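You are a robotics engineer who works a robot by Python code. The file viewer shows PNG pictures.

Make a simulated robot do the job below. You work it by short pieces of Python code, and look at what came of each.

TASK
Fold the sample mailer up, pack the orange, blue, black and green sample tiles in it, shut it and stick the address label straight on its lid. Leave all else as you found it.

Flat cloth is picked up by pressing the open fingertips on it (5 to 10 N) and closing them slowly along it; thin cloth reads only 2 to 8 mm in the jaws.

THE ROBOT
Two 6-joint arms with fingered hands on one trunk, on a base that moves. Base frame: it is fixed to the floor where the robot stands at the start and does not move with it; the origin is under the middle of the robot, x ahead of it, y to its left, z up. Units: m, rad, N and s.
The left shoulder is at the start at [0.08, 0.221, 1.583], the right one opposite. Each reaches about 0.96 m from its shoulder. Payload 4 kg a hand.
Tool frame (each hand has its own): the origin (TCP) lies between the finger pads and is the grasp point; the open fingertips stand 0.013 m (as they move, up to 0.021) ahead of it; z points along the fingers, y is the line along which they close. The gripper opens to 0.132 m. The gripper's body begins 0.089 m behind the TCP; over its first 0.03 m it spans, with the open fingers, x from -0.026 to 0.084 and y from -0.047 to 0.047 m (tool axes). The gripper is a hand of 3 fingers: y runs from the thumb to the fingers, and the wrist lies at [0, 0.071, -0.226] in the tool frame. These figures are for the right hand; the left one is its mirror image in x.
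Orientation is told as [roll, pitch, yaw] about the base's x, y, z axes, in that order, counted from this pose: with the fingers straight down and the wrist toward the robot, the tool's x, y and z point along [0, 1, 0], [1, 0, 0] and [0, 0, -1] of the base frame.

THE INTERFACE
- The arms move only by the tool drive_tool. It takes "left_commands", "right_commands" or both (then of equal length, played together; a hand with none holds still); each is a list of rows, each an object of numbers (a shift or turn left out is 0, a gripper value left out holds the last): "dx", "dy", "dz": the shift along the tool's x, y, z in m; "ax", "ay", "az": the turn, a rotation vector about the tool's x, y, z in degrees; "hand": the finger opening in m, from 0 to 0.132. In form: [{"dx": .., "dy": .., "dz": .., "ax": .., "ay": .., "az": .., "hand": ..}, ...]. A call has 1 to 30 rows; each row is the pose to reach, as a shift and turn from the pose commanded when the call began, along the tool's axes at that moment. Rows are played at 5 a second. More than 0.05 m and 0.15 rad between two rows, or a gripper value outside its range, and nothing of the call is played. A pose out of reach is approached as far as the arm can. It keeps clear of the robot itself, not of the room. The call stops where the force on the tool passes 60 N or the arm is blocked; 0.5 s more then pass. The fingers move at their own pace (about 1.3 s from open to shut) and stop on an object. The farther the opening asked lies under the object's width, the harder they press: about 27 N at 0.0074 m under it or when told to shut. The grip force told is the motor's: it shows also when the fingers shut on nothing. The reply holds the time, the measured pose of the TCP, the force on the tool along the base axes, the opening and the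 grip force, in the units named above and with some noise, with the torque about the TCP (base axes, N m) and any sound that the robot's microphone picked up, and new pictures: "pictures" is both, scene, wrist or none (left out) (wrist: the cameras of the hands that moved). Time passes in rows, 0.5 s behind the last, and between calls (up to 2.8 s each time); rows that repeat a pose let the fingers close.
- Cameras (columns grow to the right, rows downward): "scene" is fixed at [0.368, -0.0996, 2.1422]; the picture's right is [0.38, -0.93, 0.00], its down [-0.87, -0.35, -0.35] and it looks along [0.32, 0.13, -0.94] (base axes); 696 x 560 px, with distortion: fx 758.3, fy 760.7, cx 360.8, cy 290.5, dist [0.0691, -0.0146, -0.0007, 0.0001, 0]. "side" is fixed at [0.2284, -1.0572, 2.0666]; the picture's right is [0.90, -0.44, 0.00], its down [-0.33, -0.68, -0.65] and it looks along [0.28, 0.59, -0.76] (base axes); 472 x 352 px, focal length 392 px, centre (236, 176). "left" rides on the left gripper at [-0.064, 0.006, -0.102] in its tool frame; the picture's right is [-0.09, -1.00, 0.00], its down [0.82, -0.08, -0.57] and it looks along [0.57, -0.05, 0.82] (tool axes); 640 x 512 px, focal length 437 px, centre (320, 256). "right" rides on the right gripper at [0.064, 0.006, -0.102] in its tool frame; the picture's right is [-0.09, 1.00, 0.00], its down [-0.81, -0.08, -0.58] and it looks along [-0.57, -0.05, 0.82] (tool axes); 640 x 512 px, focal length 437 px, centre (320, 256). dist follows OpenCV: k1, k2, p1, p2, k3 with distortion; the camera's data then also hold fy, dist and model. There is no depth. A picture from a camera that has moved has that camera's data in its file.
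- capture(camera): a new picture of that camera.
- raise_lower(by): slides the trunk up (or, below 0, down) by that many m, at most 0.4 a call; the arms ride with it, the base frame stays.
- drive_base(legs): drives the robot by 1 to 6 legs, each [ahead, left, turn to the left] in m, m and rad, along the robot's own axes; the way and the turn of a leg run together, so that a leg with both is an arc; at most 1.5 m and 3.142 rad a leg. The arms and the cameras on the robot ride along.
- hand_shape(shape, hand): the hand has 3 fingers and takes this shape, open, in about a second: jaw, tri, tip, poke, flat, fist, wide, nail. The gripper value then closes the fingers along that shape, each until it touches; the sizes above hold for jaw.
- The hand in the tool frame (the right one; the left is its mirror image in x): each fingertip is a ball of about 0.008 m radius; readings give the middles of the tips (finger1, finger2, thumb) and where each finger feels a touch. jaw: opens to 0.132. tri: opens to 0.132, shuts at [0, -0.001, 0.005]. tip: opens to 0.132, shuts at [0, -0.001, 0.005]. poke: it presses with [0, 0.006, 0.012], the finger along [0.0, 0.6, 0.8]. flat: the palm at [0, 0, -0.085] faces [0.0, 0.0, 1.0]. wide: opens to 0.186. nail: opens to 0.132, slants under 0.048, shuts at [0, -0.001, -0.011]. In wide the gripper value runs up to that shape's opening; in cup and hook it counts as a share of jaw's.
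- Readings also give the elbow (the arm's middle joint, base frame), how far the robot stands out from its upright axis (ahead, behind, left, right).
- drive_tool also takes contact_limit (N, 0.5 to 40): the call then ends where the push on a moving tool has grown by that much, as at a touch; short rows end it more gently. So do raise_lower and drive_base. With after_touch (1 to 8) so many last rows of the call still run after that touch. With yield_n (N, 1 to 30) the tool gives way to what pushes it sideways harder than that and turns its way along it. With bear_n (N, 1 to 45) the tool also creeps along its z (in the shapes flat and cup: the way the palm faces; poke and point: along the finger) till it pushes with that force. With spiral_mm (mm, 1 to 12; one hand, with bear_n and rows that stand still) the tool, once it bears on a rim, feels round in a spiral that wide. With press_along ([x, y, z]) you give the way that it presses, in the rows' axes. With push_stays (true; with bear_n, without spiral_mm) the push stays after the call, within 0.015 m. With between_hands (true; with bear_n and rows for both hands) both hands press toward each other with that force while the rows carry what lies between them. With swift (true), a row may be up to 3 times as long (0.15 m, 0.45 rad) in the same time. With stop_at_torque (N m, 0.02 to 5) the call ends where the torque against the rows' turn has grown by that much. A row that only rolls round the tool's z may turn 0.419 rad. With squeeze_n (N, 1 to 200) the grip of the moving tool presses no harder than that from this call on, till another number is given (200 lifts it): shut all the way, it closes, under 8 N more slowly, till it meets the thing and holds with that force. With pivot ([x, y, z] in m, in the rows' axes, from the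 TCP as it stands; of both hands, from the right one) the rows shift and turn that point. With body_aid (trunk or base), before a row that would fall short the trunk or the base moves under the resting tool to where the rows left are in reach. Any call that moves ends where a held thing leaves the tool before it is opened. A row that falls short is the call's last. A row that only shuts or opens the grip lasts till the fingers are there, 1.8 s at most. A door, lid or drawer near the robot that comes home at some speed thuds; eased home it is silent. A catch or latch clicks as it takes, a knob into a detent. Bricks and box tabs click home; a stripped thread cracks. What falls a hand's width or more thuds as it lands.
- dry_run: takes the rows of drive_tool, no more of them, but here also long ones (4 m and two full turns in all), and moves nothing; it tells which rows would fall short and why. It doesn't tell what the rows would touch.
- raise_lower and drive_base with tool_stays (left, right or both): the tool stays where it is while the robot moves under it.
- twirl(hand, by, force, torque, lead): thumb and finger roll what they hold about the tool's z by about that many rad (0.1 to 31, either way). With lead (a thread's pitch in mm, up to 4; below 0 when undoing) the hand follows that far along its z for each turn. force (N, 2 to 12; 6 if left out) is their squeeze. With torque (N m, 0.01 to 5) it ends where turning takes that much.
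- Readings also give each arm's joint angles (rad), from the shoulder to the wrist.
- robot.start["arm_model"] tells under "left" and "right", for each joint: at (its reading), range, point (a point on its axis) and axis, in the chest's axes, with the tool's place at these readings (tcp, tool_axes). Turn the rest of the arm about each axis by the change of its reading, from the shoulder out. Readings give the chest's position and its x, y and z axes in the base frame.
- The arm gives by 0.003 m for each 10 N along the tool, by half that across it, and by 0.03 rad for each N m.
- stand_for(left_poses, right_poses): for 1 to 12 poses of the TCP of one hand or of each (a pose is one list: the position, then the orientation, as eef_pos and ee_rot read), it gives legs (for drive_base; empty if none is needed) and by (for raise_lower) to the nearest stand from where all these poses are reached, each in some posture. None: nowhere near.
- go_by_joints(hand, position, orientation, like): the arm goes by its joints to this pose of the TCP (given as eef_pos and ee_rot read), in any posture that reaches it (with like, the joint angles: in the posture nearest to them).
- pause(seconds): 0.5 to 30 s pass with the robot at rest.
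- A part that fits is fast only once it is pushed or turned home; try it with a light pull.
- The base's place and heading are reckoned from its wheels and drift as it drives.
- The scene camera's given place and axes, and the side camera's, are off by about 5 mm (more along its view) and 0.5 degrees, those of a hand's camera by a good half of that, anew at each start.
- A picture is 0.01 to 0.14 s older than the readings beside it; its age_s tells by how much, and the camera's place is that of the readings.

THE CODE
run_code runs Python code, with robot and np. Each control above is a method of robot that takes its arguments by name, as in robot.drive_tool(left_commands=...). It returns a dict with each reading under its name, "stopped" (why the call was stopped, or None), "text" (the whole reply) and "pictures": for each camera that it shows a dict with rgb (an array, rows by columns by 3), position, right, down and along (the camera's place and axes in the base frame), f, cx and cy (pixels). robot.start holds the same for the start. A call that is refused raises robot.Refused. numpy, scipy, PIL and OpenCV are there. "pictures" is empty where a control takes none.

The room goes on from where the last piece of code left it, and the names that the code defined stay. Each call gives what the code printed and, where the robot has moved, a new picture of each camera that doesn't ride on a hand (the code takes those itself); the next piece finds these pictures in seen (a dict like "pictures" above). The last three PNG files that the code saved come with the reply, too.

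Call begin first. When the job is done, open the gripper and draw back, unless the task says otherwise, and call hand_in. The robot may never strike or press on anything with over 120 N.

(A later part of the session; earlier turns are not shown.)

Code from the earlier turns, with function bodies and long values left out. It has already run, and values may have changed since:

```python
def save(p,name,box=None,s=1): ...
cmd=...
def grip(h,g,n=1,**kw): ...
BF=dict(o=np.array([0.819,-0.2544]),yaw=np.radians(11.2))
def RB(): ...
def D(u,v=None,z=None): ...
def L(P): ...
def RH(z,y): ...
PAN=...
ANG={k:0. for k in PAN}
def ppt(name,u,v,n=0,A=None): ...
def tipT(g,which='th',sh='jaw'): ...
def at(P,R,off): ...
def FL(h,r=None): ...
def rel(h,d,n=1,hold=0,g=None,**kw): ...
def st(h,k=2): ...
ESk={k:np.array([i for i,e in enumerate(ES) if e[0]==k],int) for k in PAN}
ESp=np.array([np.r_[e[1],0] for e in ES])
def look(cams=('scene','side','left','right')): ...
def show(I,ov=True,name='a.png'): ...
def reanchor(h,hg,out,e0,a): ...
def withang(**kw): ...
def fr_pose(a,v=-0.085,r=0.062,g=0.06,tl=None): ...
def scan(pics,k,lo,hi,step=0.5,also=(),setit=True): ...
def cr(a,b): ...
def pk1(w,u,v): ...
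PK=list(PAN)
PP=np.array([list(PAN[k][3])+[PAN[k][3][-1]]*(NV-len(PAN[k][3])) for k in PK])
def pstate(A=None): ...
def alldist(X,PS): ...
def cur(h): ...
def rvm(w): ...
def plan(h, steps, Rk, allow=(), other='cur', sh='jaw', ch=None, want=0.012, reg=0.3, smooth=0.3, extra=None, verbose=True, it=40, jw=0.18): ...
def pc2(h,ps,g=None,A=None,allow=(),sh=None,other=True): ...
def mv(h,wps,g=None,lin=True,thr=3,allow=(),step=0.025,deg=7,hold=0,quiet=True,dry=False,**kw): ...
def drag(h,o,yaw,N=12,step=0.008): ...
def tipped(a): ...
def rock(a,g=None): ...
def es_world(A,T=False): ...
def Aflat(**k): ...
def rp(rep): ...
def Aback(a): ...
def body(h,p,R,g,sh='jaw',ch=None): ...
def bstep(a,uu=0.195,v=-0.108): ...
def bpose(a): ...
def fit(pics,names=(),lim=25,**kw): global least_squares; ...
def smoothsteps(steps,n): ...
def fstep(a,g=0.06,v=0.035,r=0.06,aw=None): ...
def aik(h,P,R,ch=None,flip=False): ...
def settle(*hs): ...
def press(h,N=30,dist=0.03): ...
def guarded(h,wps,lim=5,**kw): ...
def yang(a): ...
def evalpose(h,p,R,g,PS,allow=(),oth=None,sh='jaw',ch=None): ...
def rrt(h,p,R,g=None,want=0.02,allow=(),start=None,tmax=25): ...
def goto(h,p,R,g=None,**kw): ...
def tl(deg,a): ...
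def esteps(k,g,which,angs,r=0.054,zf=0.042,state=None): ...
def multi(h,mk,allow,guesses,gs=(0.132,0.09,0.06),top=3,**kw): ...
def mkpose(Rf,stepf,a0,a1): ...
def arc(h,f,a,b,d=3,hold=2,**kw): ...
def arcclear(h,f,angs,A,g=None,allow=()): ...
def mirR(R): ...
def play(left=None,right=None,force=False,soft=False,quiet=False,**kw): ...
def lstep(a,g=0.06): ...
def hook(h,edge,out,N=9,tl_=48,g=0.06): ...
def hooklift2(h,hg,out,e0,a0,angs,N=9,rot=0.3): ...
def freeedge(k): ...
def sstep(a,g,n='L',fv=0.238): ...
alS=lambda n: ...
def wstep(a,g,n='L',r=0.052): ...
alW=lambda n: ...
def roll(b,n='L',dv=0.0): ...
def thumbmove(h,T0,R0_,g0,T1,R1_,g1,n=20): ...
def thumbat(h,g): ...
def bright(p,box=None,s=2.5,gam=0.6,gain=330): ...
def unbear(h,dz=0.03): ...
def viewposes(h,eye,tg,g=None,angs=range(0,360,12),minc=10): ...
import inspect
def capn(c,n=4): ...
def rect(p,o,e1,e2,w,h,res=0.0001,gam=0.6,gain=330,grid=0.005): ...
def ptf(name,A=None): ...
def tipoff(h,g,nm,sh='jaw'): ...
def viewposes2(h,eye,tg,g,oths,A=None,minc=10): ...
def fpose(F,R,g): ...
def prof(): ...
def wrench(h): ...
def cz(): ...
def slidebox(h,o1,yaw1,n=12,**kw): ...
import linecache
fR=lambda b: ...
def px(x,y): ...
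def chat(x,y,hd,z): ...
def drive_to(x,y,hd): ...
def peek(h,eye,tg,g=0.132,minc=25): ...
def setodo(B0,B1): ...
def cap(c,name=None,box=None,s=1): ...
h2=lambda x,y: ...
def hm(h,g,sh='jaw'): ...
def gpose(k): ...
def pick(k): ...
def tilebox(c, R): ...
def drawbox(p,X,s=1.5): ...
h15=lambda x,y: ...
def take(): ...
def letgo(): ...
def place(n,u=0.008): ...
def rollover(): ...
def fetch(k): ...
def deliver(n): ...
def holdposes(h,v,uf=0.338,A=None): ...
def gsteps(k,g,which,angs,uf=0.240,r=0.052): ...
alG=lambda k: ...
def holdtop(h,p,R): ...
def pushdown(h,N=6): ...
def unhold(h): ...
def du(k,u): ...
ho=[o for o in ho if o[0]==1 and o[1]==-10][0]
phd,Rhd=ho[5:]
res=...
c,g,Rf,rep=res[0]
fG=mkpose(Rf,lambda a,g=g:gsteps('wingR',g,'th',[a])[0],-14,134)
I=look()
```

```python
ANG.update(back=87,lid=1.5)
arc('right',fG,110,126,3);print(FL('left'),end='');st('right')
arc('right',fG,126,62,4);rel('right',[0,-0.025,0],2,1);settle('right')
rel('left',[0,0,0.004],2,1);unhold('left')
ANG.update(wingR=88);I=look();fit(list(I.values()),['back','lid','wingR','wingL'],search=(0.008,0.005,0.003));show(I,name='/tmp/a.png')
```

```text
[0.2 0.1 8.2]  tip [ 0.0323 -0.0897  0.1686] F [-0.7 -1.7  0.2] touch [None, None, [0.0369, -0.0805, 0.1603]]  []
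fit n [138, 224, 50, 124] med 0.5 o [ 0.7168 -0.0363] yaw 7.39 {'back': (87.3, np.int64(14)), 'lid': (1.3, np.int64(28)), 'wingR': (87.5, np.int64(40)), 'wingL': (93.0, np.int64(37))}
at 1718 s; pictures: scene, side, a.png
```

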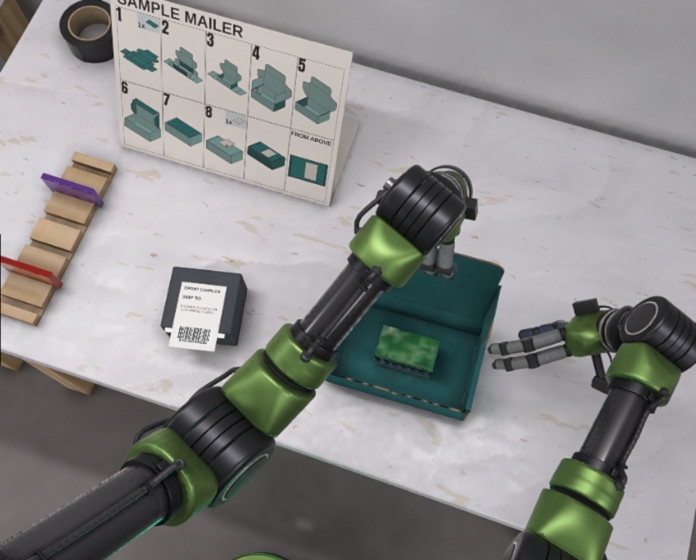

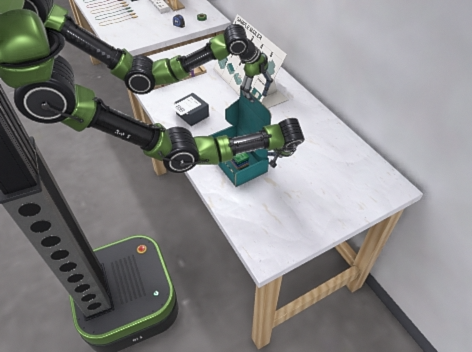

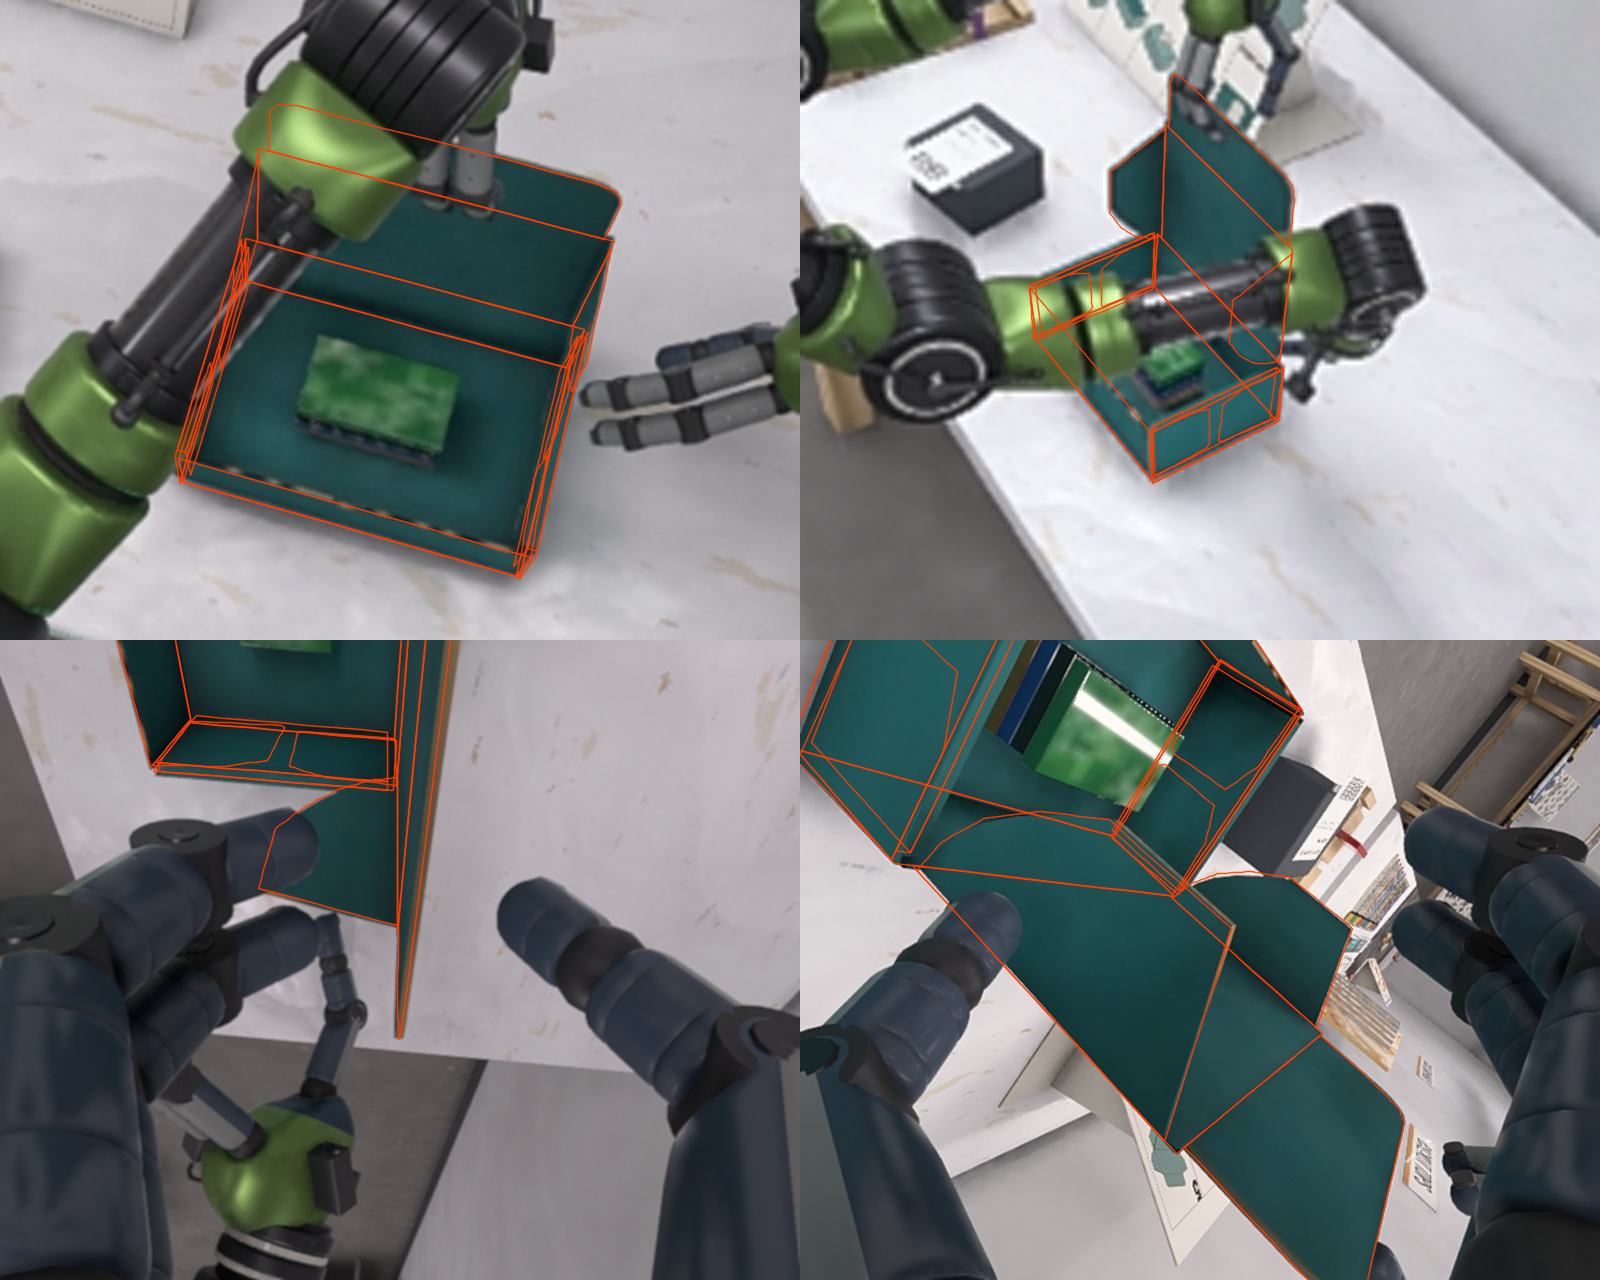

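```python
ANG.update(wingL=92,back=87.5,lid=1.0)
UT=PAN['tuck'][1][0];print(UT)
def stopsteps(g,which='th',d=0.026,v=0.0):
    return [(ppt('lid',UT-d,v,0.009),tipT(g,which),g,withang(tuck=a)) for a in (0,60,85,112)]
gu=[[RH([1,0,0.3],[0,0,-1])],[RH([1,-0.3,0.2],[0,1,0])],[RH([1,-0.3,0.2],[0,-1,0])],[RH([1,0,0.2],[0,0,1])],[RH([1,-0.4,0],[0,0.7,-0.7])]]
res=multi('left',lambda g:stopsteps(g),[(['lid'],['thtip'],0.03),(['lid'],['th2'],0.012)],gu,gs=(0.132,0.09,0.04),want=0.012,other=None,top=6)
```

```text
0.30266699999999996
cost 0.00 g 0.090 worst (11.7, 'tuck', 'th2', 3) joint (0.64, 2) [(array([0.91, 0.  , 0.42]), array([-0.42,  0.  ,  0.91])), (array([0.91, 0.  , 0.42]), array([-0.42,  0.  ,  0.91]))]
cost 0.02 g 0.132 worst (11.2, 'tuck', 'th2', 3) joint (0.18, 3) [(array([0.7 , 0.  , 0.71]), array([-0.71, -0.  ,  0.7 ])), (array([0.7 , 0.  , 0.71]), array([-0.71, -0.  ,  0.7 ]))]
cost 0.02 g 0.090 worst (11.1, 'tuck', 'th2', 3) joint (0.18, 3) [(array([ 0.66, -0.69,  0.3 ]), array([-0.7 , -0.71, -0.07])), (array([ 0.66, -0.69,  0.3 ]), array([-0.7 , -0.71, -0.07]))]
cost 0.04 g 0.132 worst (10.9, 'tuck', 'th2', 3) joint (0.18, 4) [(array([ 0.58, -0.74,  0.35]), array([-0.78, -0.63, -0.05])), (array([ 0.58, -0.74,  0.35]), array([-0.78, -0.63, -0.05]))]
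cost 0.04 g 0.132 worst (11.1, 'tuck', 'th2', 3) joint (0.5, 3) [(array([ 0.76, -0.28,  0.58]), array([-0.12,  0.82,  0.56])), (array([ 0.76, -0.28,  0.58]), array([-0.12,  0.82,  0.56]))]
cost 0.28 g 0.132 worst (10.5, 'tuck', 'th2', 3) joint (0.18, 4) [(array([ 0.9 , -0.02,  0.44]), array([-0.11,  0.95,  0.29])), (array([ 0.9 , -0.02,  0.44]), array([-0.11,  0.95,  0.29]))]
at 1718 s; pictures: none, as the robot has not moved
```

```python
c,gs_,Rfs,rep=res[2];Rst=Rfs(0);pst=at(stopsteps(gs_)[0][0],Rst,tipT(gs_))
def ksteps(g,which,angs,r=0.054,v=-0.005):
    return [(ppt('tuck',UT+r,v,-0.009,withang(tuck=a)),tipT(g,which),g,withang(tuck=max(a,ANG['tuck']))) for a in angs]
alK=[(['tuck'],['thtip'],0.03),(['tuck'],['th2'],0.016),(['tuck'],['th1'],0.008)]
alKf=[(['tuck'],['f1tip','f2tip'],0.03),(['tuck'],['f12','f22'],0.016),(['tuck'],['f11','f21'],0.008)]
gu=[[RH([0,0.5,-0.85],[-1,0,0]),RH([0,0.5,-0.85],[-1,0,0])],[RH([-0.2,0.8,-0.5],[-0.8,0,0.3]),RH([0.3,0.6,-0.7],[-1,0,0])],[RH([0,0,-1],[-1,0,0]),RH([0.5,0,-0.85],[-1,0,0])]]
res2=multi('right',lambda g:ksteps(g,'th',np.linspace(-14,112,10)),alK,gu,gs=(0.132,0.09),want=0.014,other=(pst,Rst,gs_),top=4)
c,g,Rf,rep=res2[0];rp(rep)
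```

```text
cost 0.00 g 0.090 worst (13.9, 'tuck', 'th1', 1) joint (0.18, 6) [(array([-0.11,  0.47, -0.88]), array([-0.99,  0.05,  0.15])), (array([-0.06,  0.48, -0.88]), array([-0.99,  0.06,  0.1 ]))]
cost 0.01 g 0.090 worst (13.9, 'tuck', 'th1', 1) joint (0.18, 6) [(array([-0.01,  0.05, -1.  ]), array([-0.99,  0.11,  0.01])), (array([ 0.02,  0.07, -1.  ]), array([-1.  ,  0.06, -0.02]))]
cost 0.02 g 0.132 worst (13.8, 'tuck', 'th1', 1) joint (0.18, 6) [(array([-0.41,  0.34, -0.84]), array([-0.9 ,  0.02,  0.44])), (array([-0.24,  0.41, -0.88]), array([-0.96,  0.01,  0.27]))]
cost 0.02 g 0.090 worst (14.0, 'other', 'f1tip', 9) joint (0.18, 6) [(array([-0.14,  0.54, -0.83]), array([-0.98,  0.04,  0.19])), (array([ 0.02,  0.36, -0.93]), array([-1.  ,  0.07,  0.01]))]
[(25.2, 'tuck', 'th1', 0.18, 6), (13.9, 'tuck', 'th1', 0.19, 6), (16.8, 'tuck', 'th2', 0.2, 6), (17.7, 'tuck', 'th2', 0.21, 6), (18.5, 'tuck', 'th2', 0.21, 6), (19.0, 'tuck', 'th2', 0.21, 6), (19.3, 'tuck', 'th2', 0.21, 6), (19.4, 'tuck', 'th2', 0.2, 6), (19.2, 'tuck', 'th2', 0.19, 6), (16.4, 'other', 'thtip', 0.18, 6)]
at 1718 s; pictures: none, as the robot has not moved
```

```python
I=look();show(I,True,'a.png')
save(I['scene'],'b.png',None,1.5)
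print('pst',L(pst),(Rst[:,2]@RB()).round(2),(Rst[:,1]@RB()).round(2),gs_)
c,g,Rf,rep=res2[0];print(c,g);rp(rep)
for t in (0,0.5,1): print((Rf(t)[:,2]@RB()).round(2),(Rf(t)[:,1]@RB()).round(2))
for k in ['lid','tuck','wingL']:
    print(k,ppt(k,UT,0,0))
print(PK)
```

```text
pst [ 0.0327 -0.0355  0.1969] [ 0.66 -0.69  0.3 ] [-0.7  -0.71 -0.07] 0.09
0.002011535372467546 0.09
[(25.2, 'tuck', 'th1', 0.18, 6), (13.9, 'tuck', 'th1', 0.19, 6), (16.8, 'tuck', 'th2', 0.2, 6), (17.7, 'tuck', 'th2', 0.21, 6), (18.5, 'tuck', 'th2', 0.21, 6), (19.0, 'tuck', 'th2', 0.21, 6), (19.3, 'tuck', 'th2', 0.21, 6), (19.4, 'tuck', 'th2', 0.2, 6), (19.2, 'tuck', 'th2', 0.19, 6), (16.4, 'other', 'thtip', 0.18, 6)]
[-0.11  0.47 -0.88] [-0.99  0.05  0.15]
[-0.08  0.47 -0.88] [-0.99  0.06  0.12]
[-0.06  0.48 -0.88] [-0.99  0.06  0.1 ]
lid [0.0829 0.     0.2279]
tuck [0.0829 0.     0.2279]
wingL [0.1916 0.1126 0.225 ]
['base', 'front', 'back', 'lid', 'tuck', 'ebL', 'efL', 'sideL', 'topL', 'inL', 'wingL', 'ebR', 'efR', 'sideR', 'topR', 'inR', 'wingR']
at 1718 s; pictures: a.png, b.png
```

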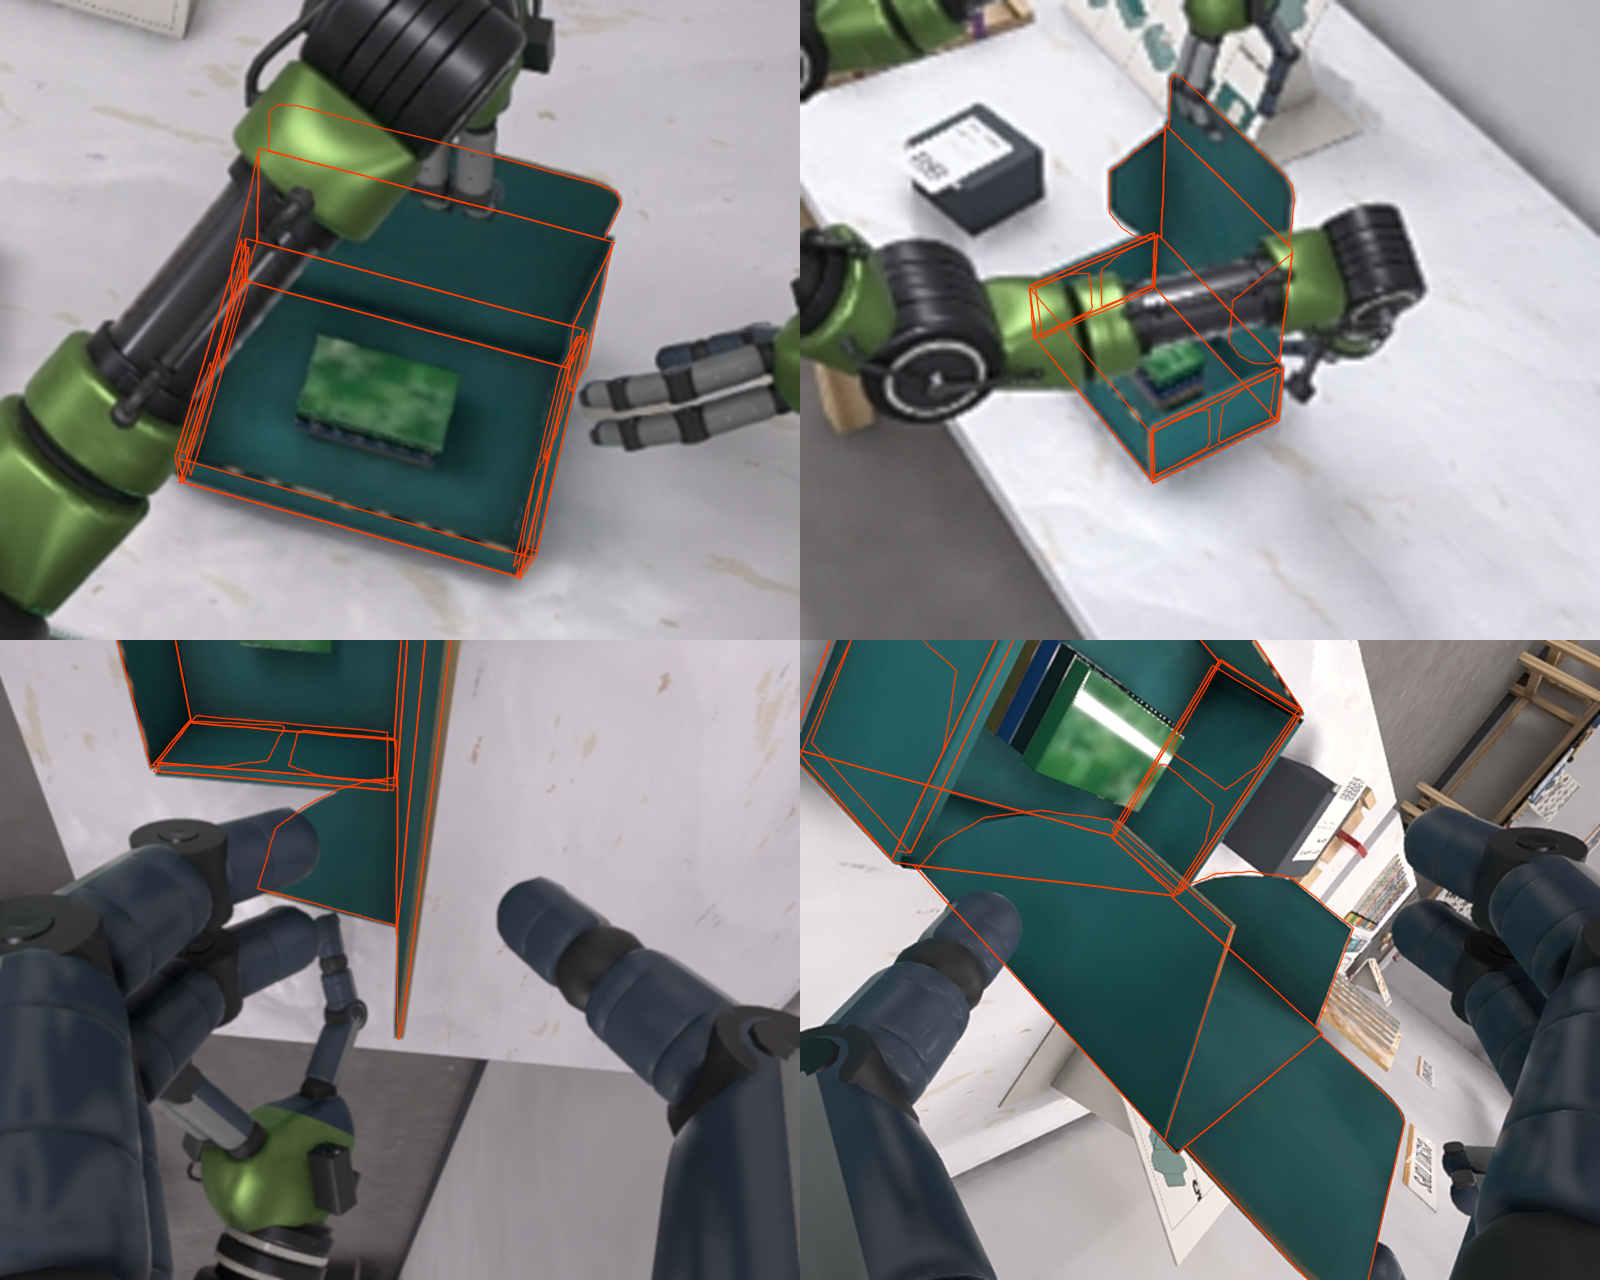

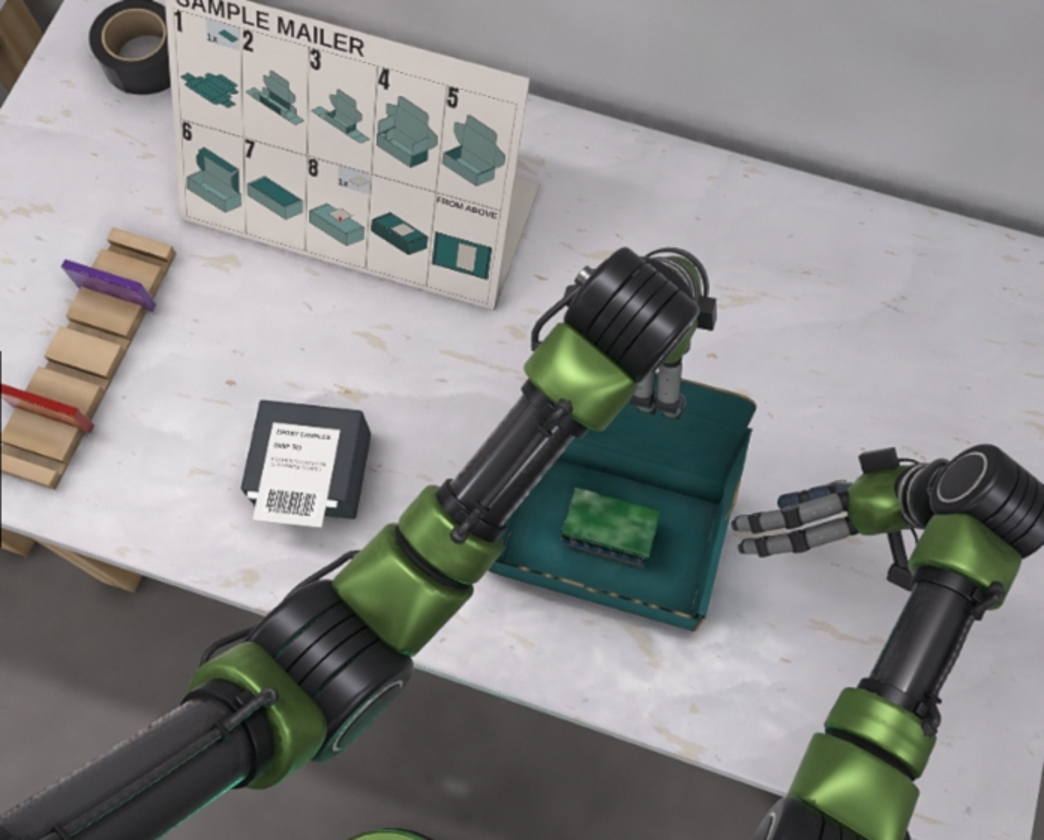

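```python
alS=[(['lid'],['thtip'],0.03),(['lid'],['th2'],0.016),(['lid'],['th1'],0.008)]
p0=pst+D(-0.025,0,0)
print(evalpose('left',p0,Rst,gs_,pstate(),(),body('right',*cur('right'))[:2])[1])
print(evalpose('left',pst,Rst,gs_,pstate(),alS,body('right',*cur('right'))[:2])[1])
goto('left',p0,Rst,gs_)
st('left')
I=look();show(I,True,'a.png')
```

```text
(8.7, 'front', 'cam')
(17.8, 'lid', 'th2')
  tip [ 0.0477 -0.0005  0.2004] F [ 0.2  0.6 -0.6] touch [None, None, None]  []
at 1732 s; pictures: scene, side, a.png
```

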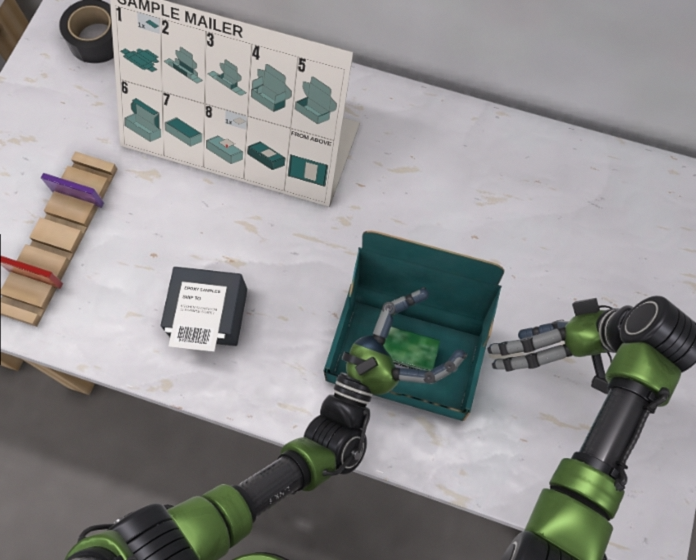

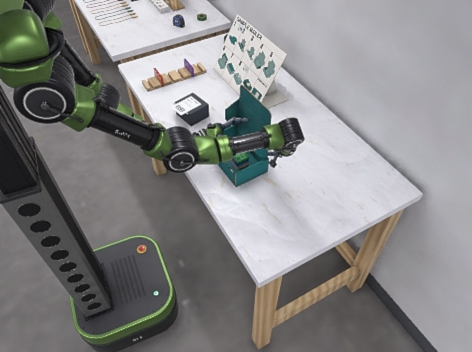

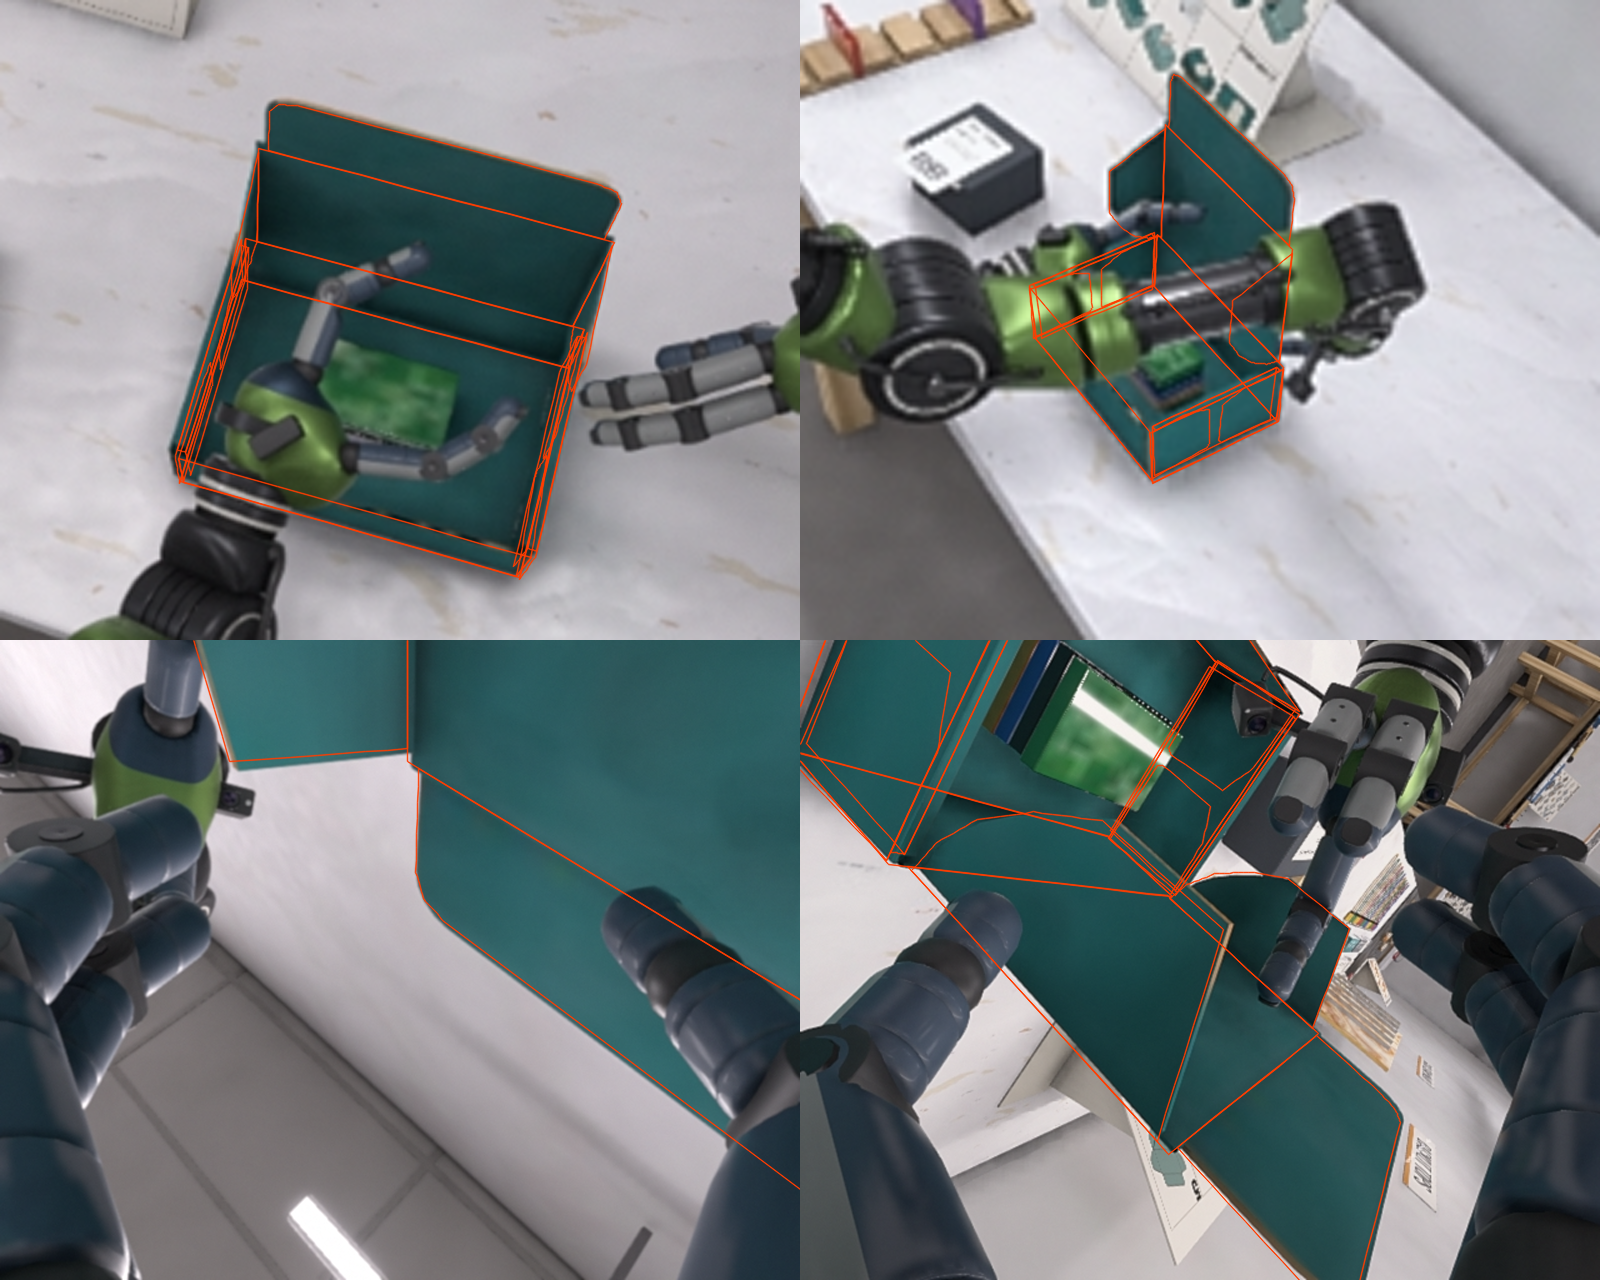

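```python
mv('left',[(pst,Rst)],allow=alS,step=0.008,hold=1);settle('left');st('left')
c,g,Rf,rep=res2[0]
fK=mkpose(Rf,lambda a:ksteps(g,'th',[a])[0],-14,112)
goto('right',*fK(-14),g);st('right')
I=look();show(I,True,'a.png')
```

```text
tip [0.0711 0.0008 0.2005] F [ 0.  -0.2  0.1] touch [None, None, [0.0834, -0.0017, 0.2001]]  []
  tip [ 0.1071 -0.0064  0.2766] F [-0.2  0.7 -0.1] touch [None, None, None]  []
at 1739 s; pictures: scene, side, a.png
```

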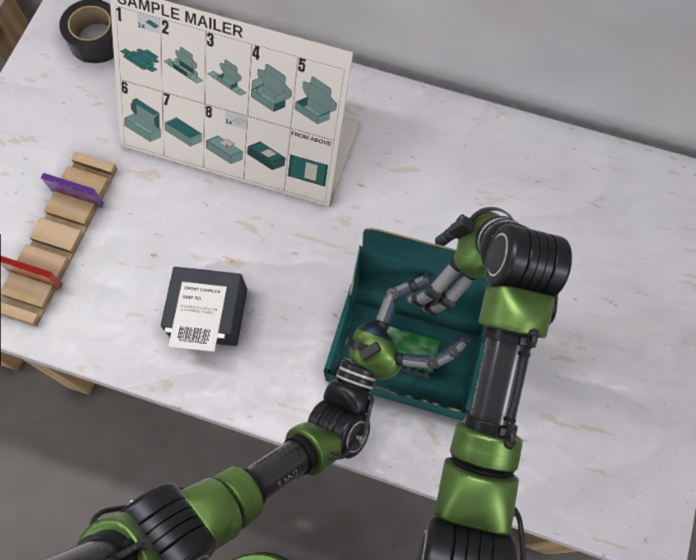

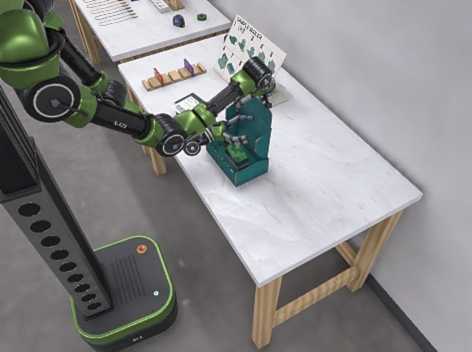

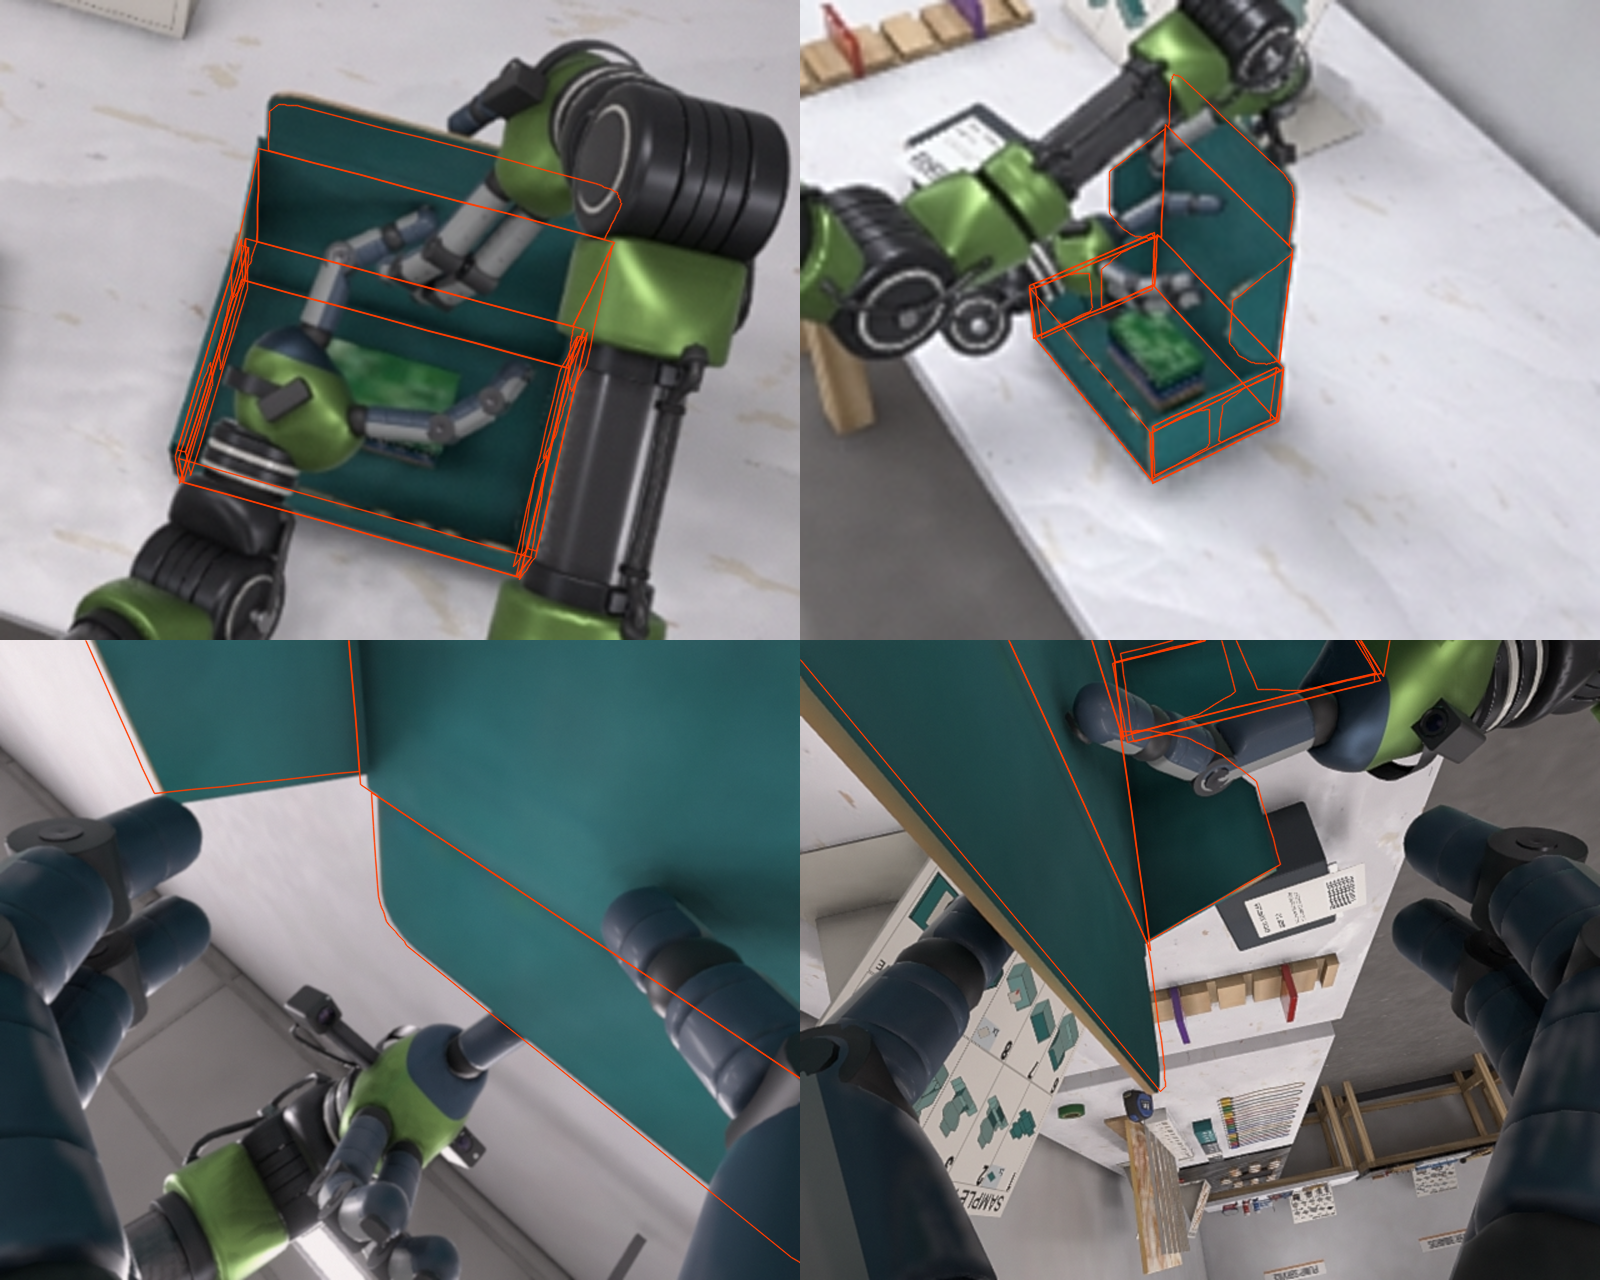

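```python
a0=-14
for a in (0,12,24,36):
    arc('right',fK,a0,a,3,2);a0=a
    print(a);st('right');st('left')
ANG['tuck']=30
I=look();show(I,True,'a.png')
```

```text
0
  tip [ 0.0964 -0.0062  0.2819] F [ 1.  -0.1 -0.3] touch [None, None, [0.088, -0.0053, 0.2816]]  []
  tip [0.0706 0.0005 0.2034] F [-1.6  0.2  0.4] touch [None, None, [0.0823, -0.0018, 0.2004]]  []
12
  tip [ 0.0837 -0.0062  0.2829] F [ 2.2  0.3 -0.7] touch [None, None, [0.0764, -0.005, 0.2818]]  []
  tip [0.0727 0.0019 0.2025] F [-3.5 -0.5  0.5] touch [None, None, [0.0823, -0.002, 0.2008]]  []
24
  tip [ 0.0734 -0.005   0.2811] F [ 3.6  0.2 -0.9] touch [None, None, [0.0675, -0.006, 0.2795]]  []
  tip [0.0689 0.0009 0.2019] F [-4.6 -0.3 -0.3] touch [None, None, [0.0819, -0.0021, 0.2005]]  []
36
  tip [ 0.0616 -0.0056  0.2791] F [ 4.3 -0.   0.4] touch [None, None, [0.0551, -0.0057, 0.2766]]  []
  tip [0.0707 0.0022 0.1999] F [-5.3  0.1 -1.4] touch [None, None, [0.0815, -0.0001, 0.1982]]  []
at 1745 s; pictures: scene, side, a.png
```

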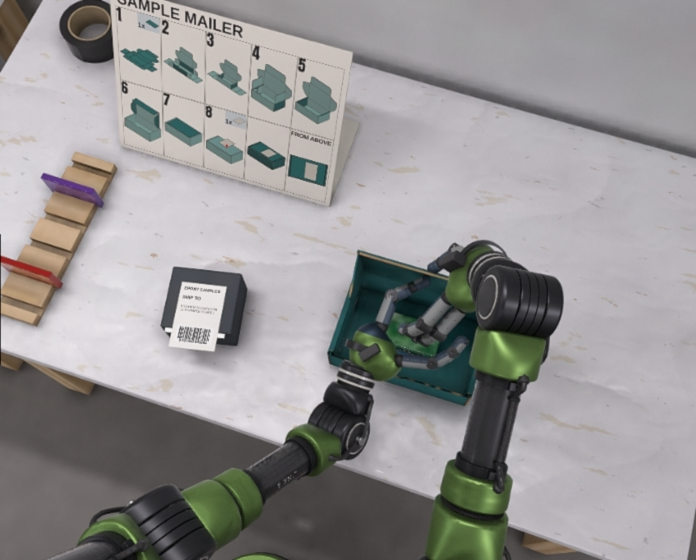

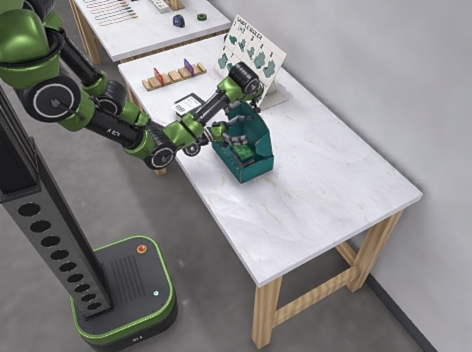

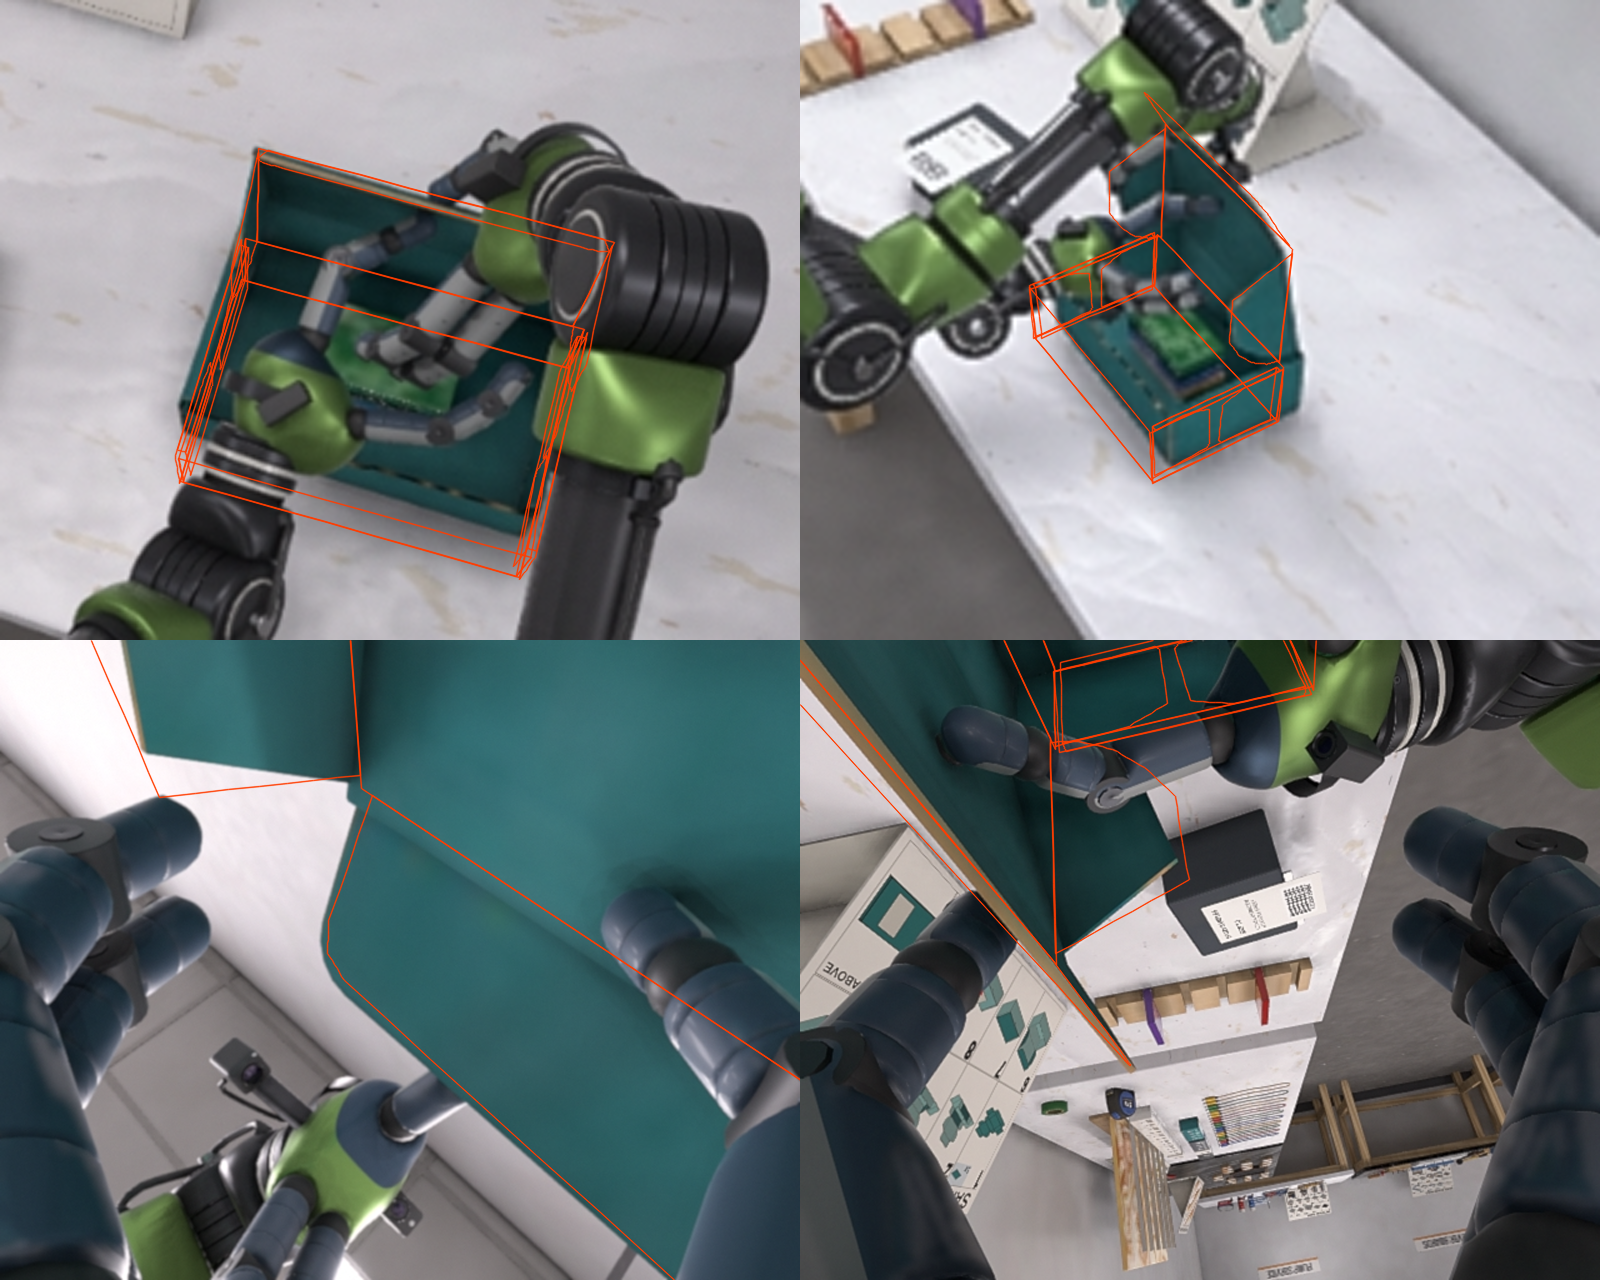

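```python
BFprev=dict(o=BF['o'].copy(),yaw=BF['yaw'])
BF['o']=BF['o']+D(0.024,0,0)[:2];ANG['lid']=11;ANG['tuck']=16
fit(I,['lid','tuck','base'],search=(0.008,0.005,0.003))
print(BF,ANG['lid'],ANG['tuck'],ANG['base'])
show(I,True,'a.png')
st('left');st('right')
```

```text
Traceback (most recent call last):
  File "code191", line 4, in <module>
    fit(I,['lid','tuck','base'],search=(0.008,0.005,0.003))
    ~~~^^^^^^^^^^^^^^^^^^^^^^^^^^^^^^^^^^^^^^^^^^^^^^^^^^^^
  File "code57", line 8, in fit
    try: _fit(pics,names,**kw)
         ~~~~^^^^^^^^^^^^^^^^^
  File "code29", line 22, in fit
    pre=[(teal(p['rgb']),p['rgb'].astype(np.float32).min(2)) for p in pics]
               ~^^^^^^^
TypeError: string indices must be integers, not 'str'
at 1745 s; pictures: none, as the robot has not moved
```

```python
fit(list(I.values()),['lid','tuck','base'],search=(0.008,0.005,0.003))
print(BF,ANG['lid'],ANG['tuck'],ANG['base'])
show(I,True,'a.png')
st('left');st('right')
```

```text
fit n [140, 254, 35, 14] med 0.53 o [ 0.7438 -0.0289] yaw 5.86 {'lid': (11.5, np.int64(44)), 'tuck': (18.8, np.int64(62)), 'base': (0.7, np.int64(54))}
{'o': array([ 0.7438, -0.0289]), 'yaw': np.float64(0.1022672512653447)} 11.508289222829573 18.819357114950353 0.7391703865045073
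  tip [ 0.0429 -0.0005  0.1999] F [-5.3 -0.1 -1.4] touch [None, None, [0.0538, -0.0025, 0.1982]]  []
  tip [ 0.0341 -0.0086  0.2791] F [4.3 0.1 0.4] touch [None, None, [0.0276, -0.0088, 0.2766]]  []
at 1745 s; pictures: a.png
```

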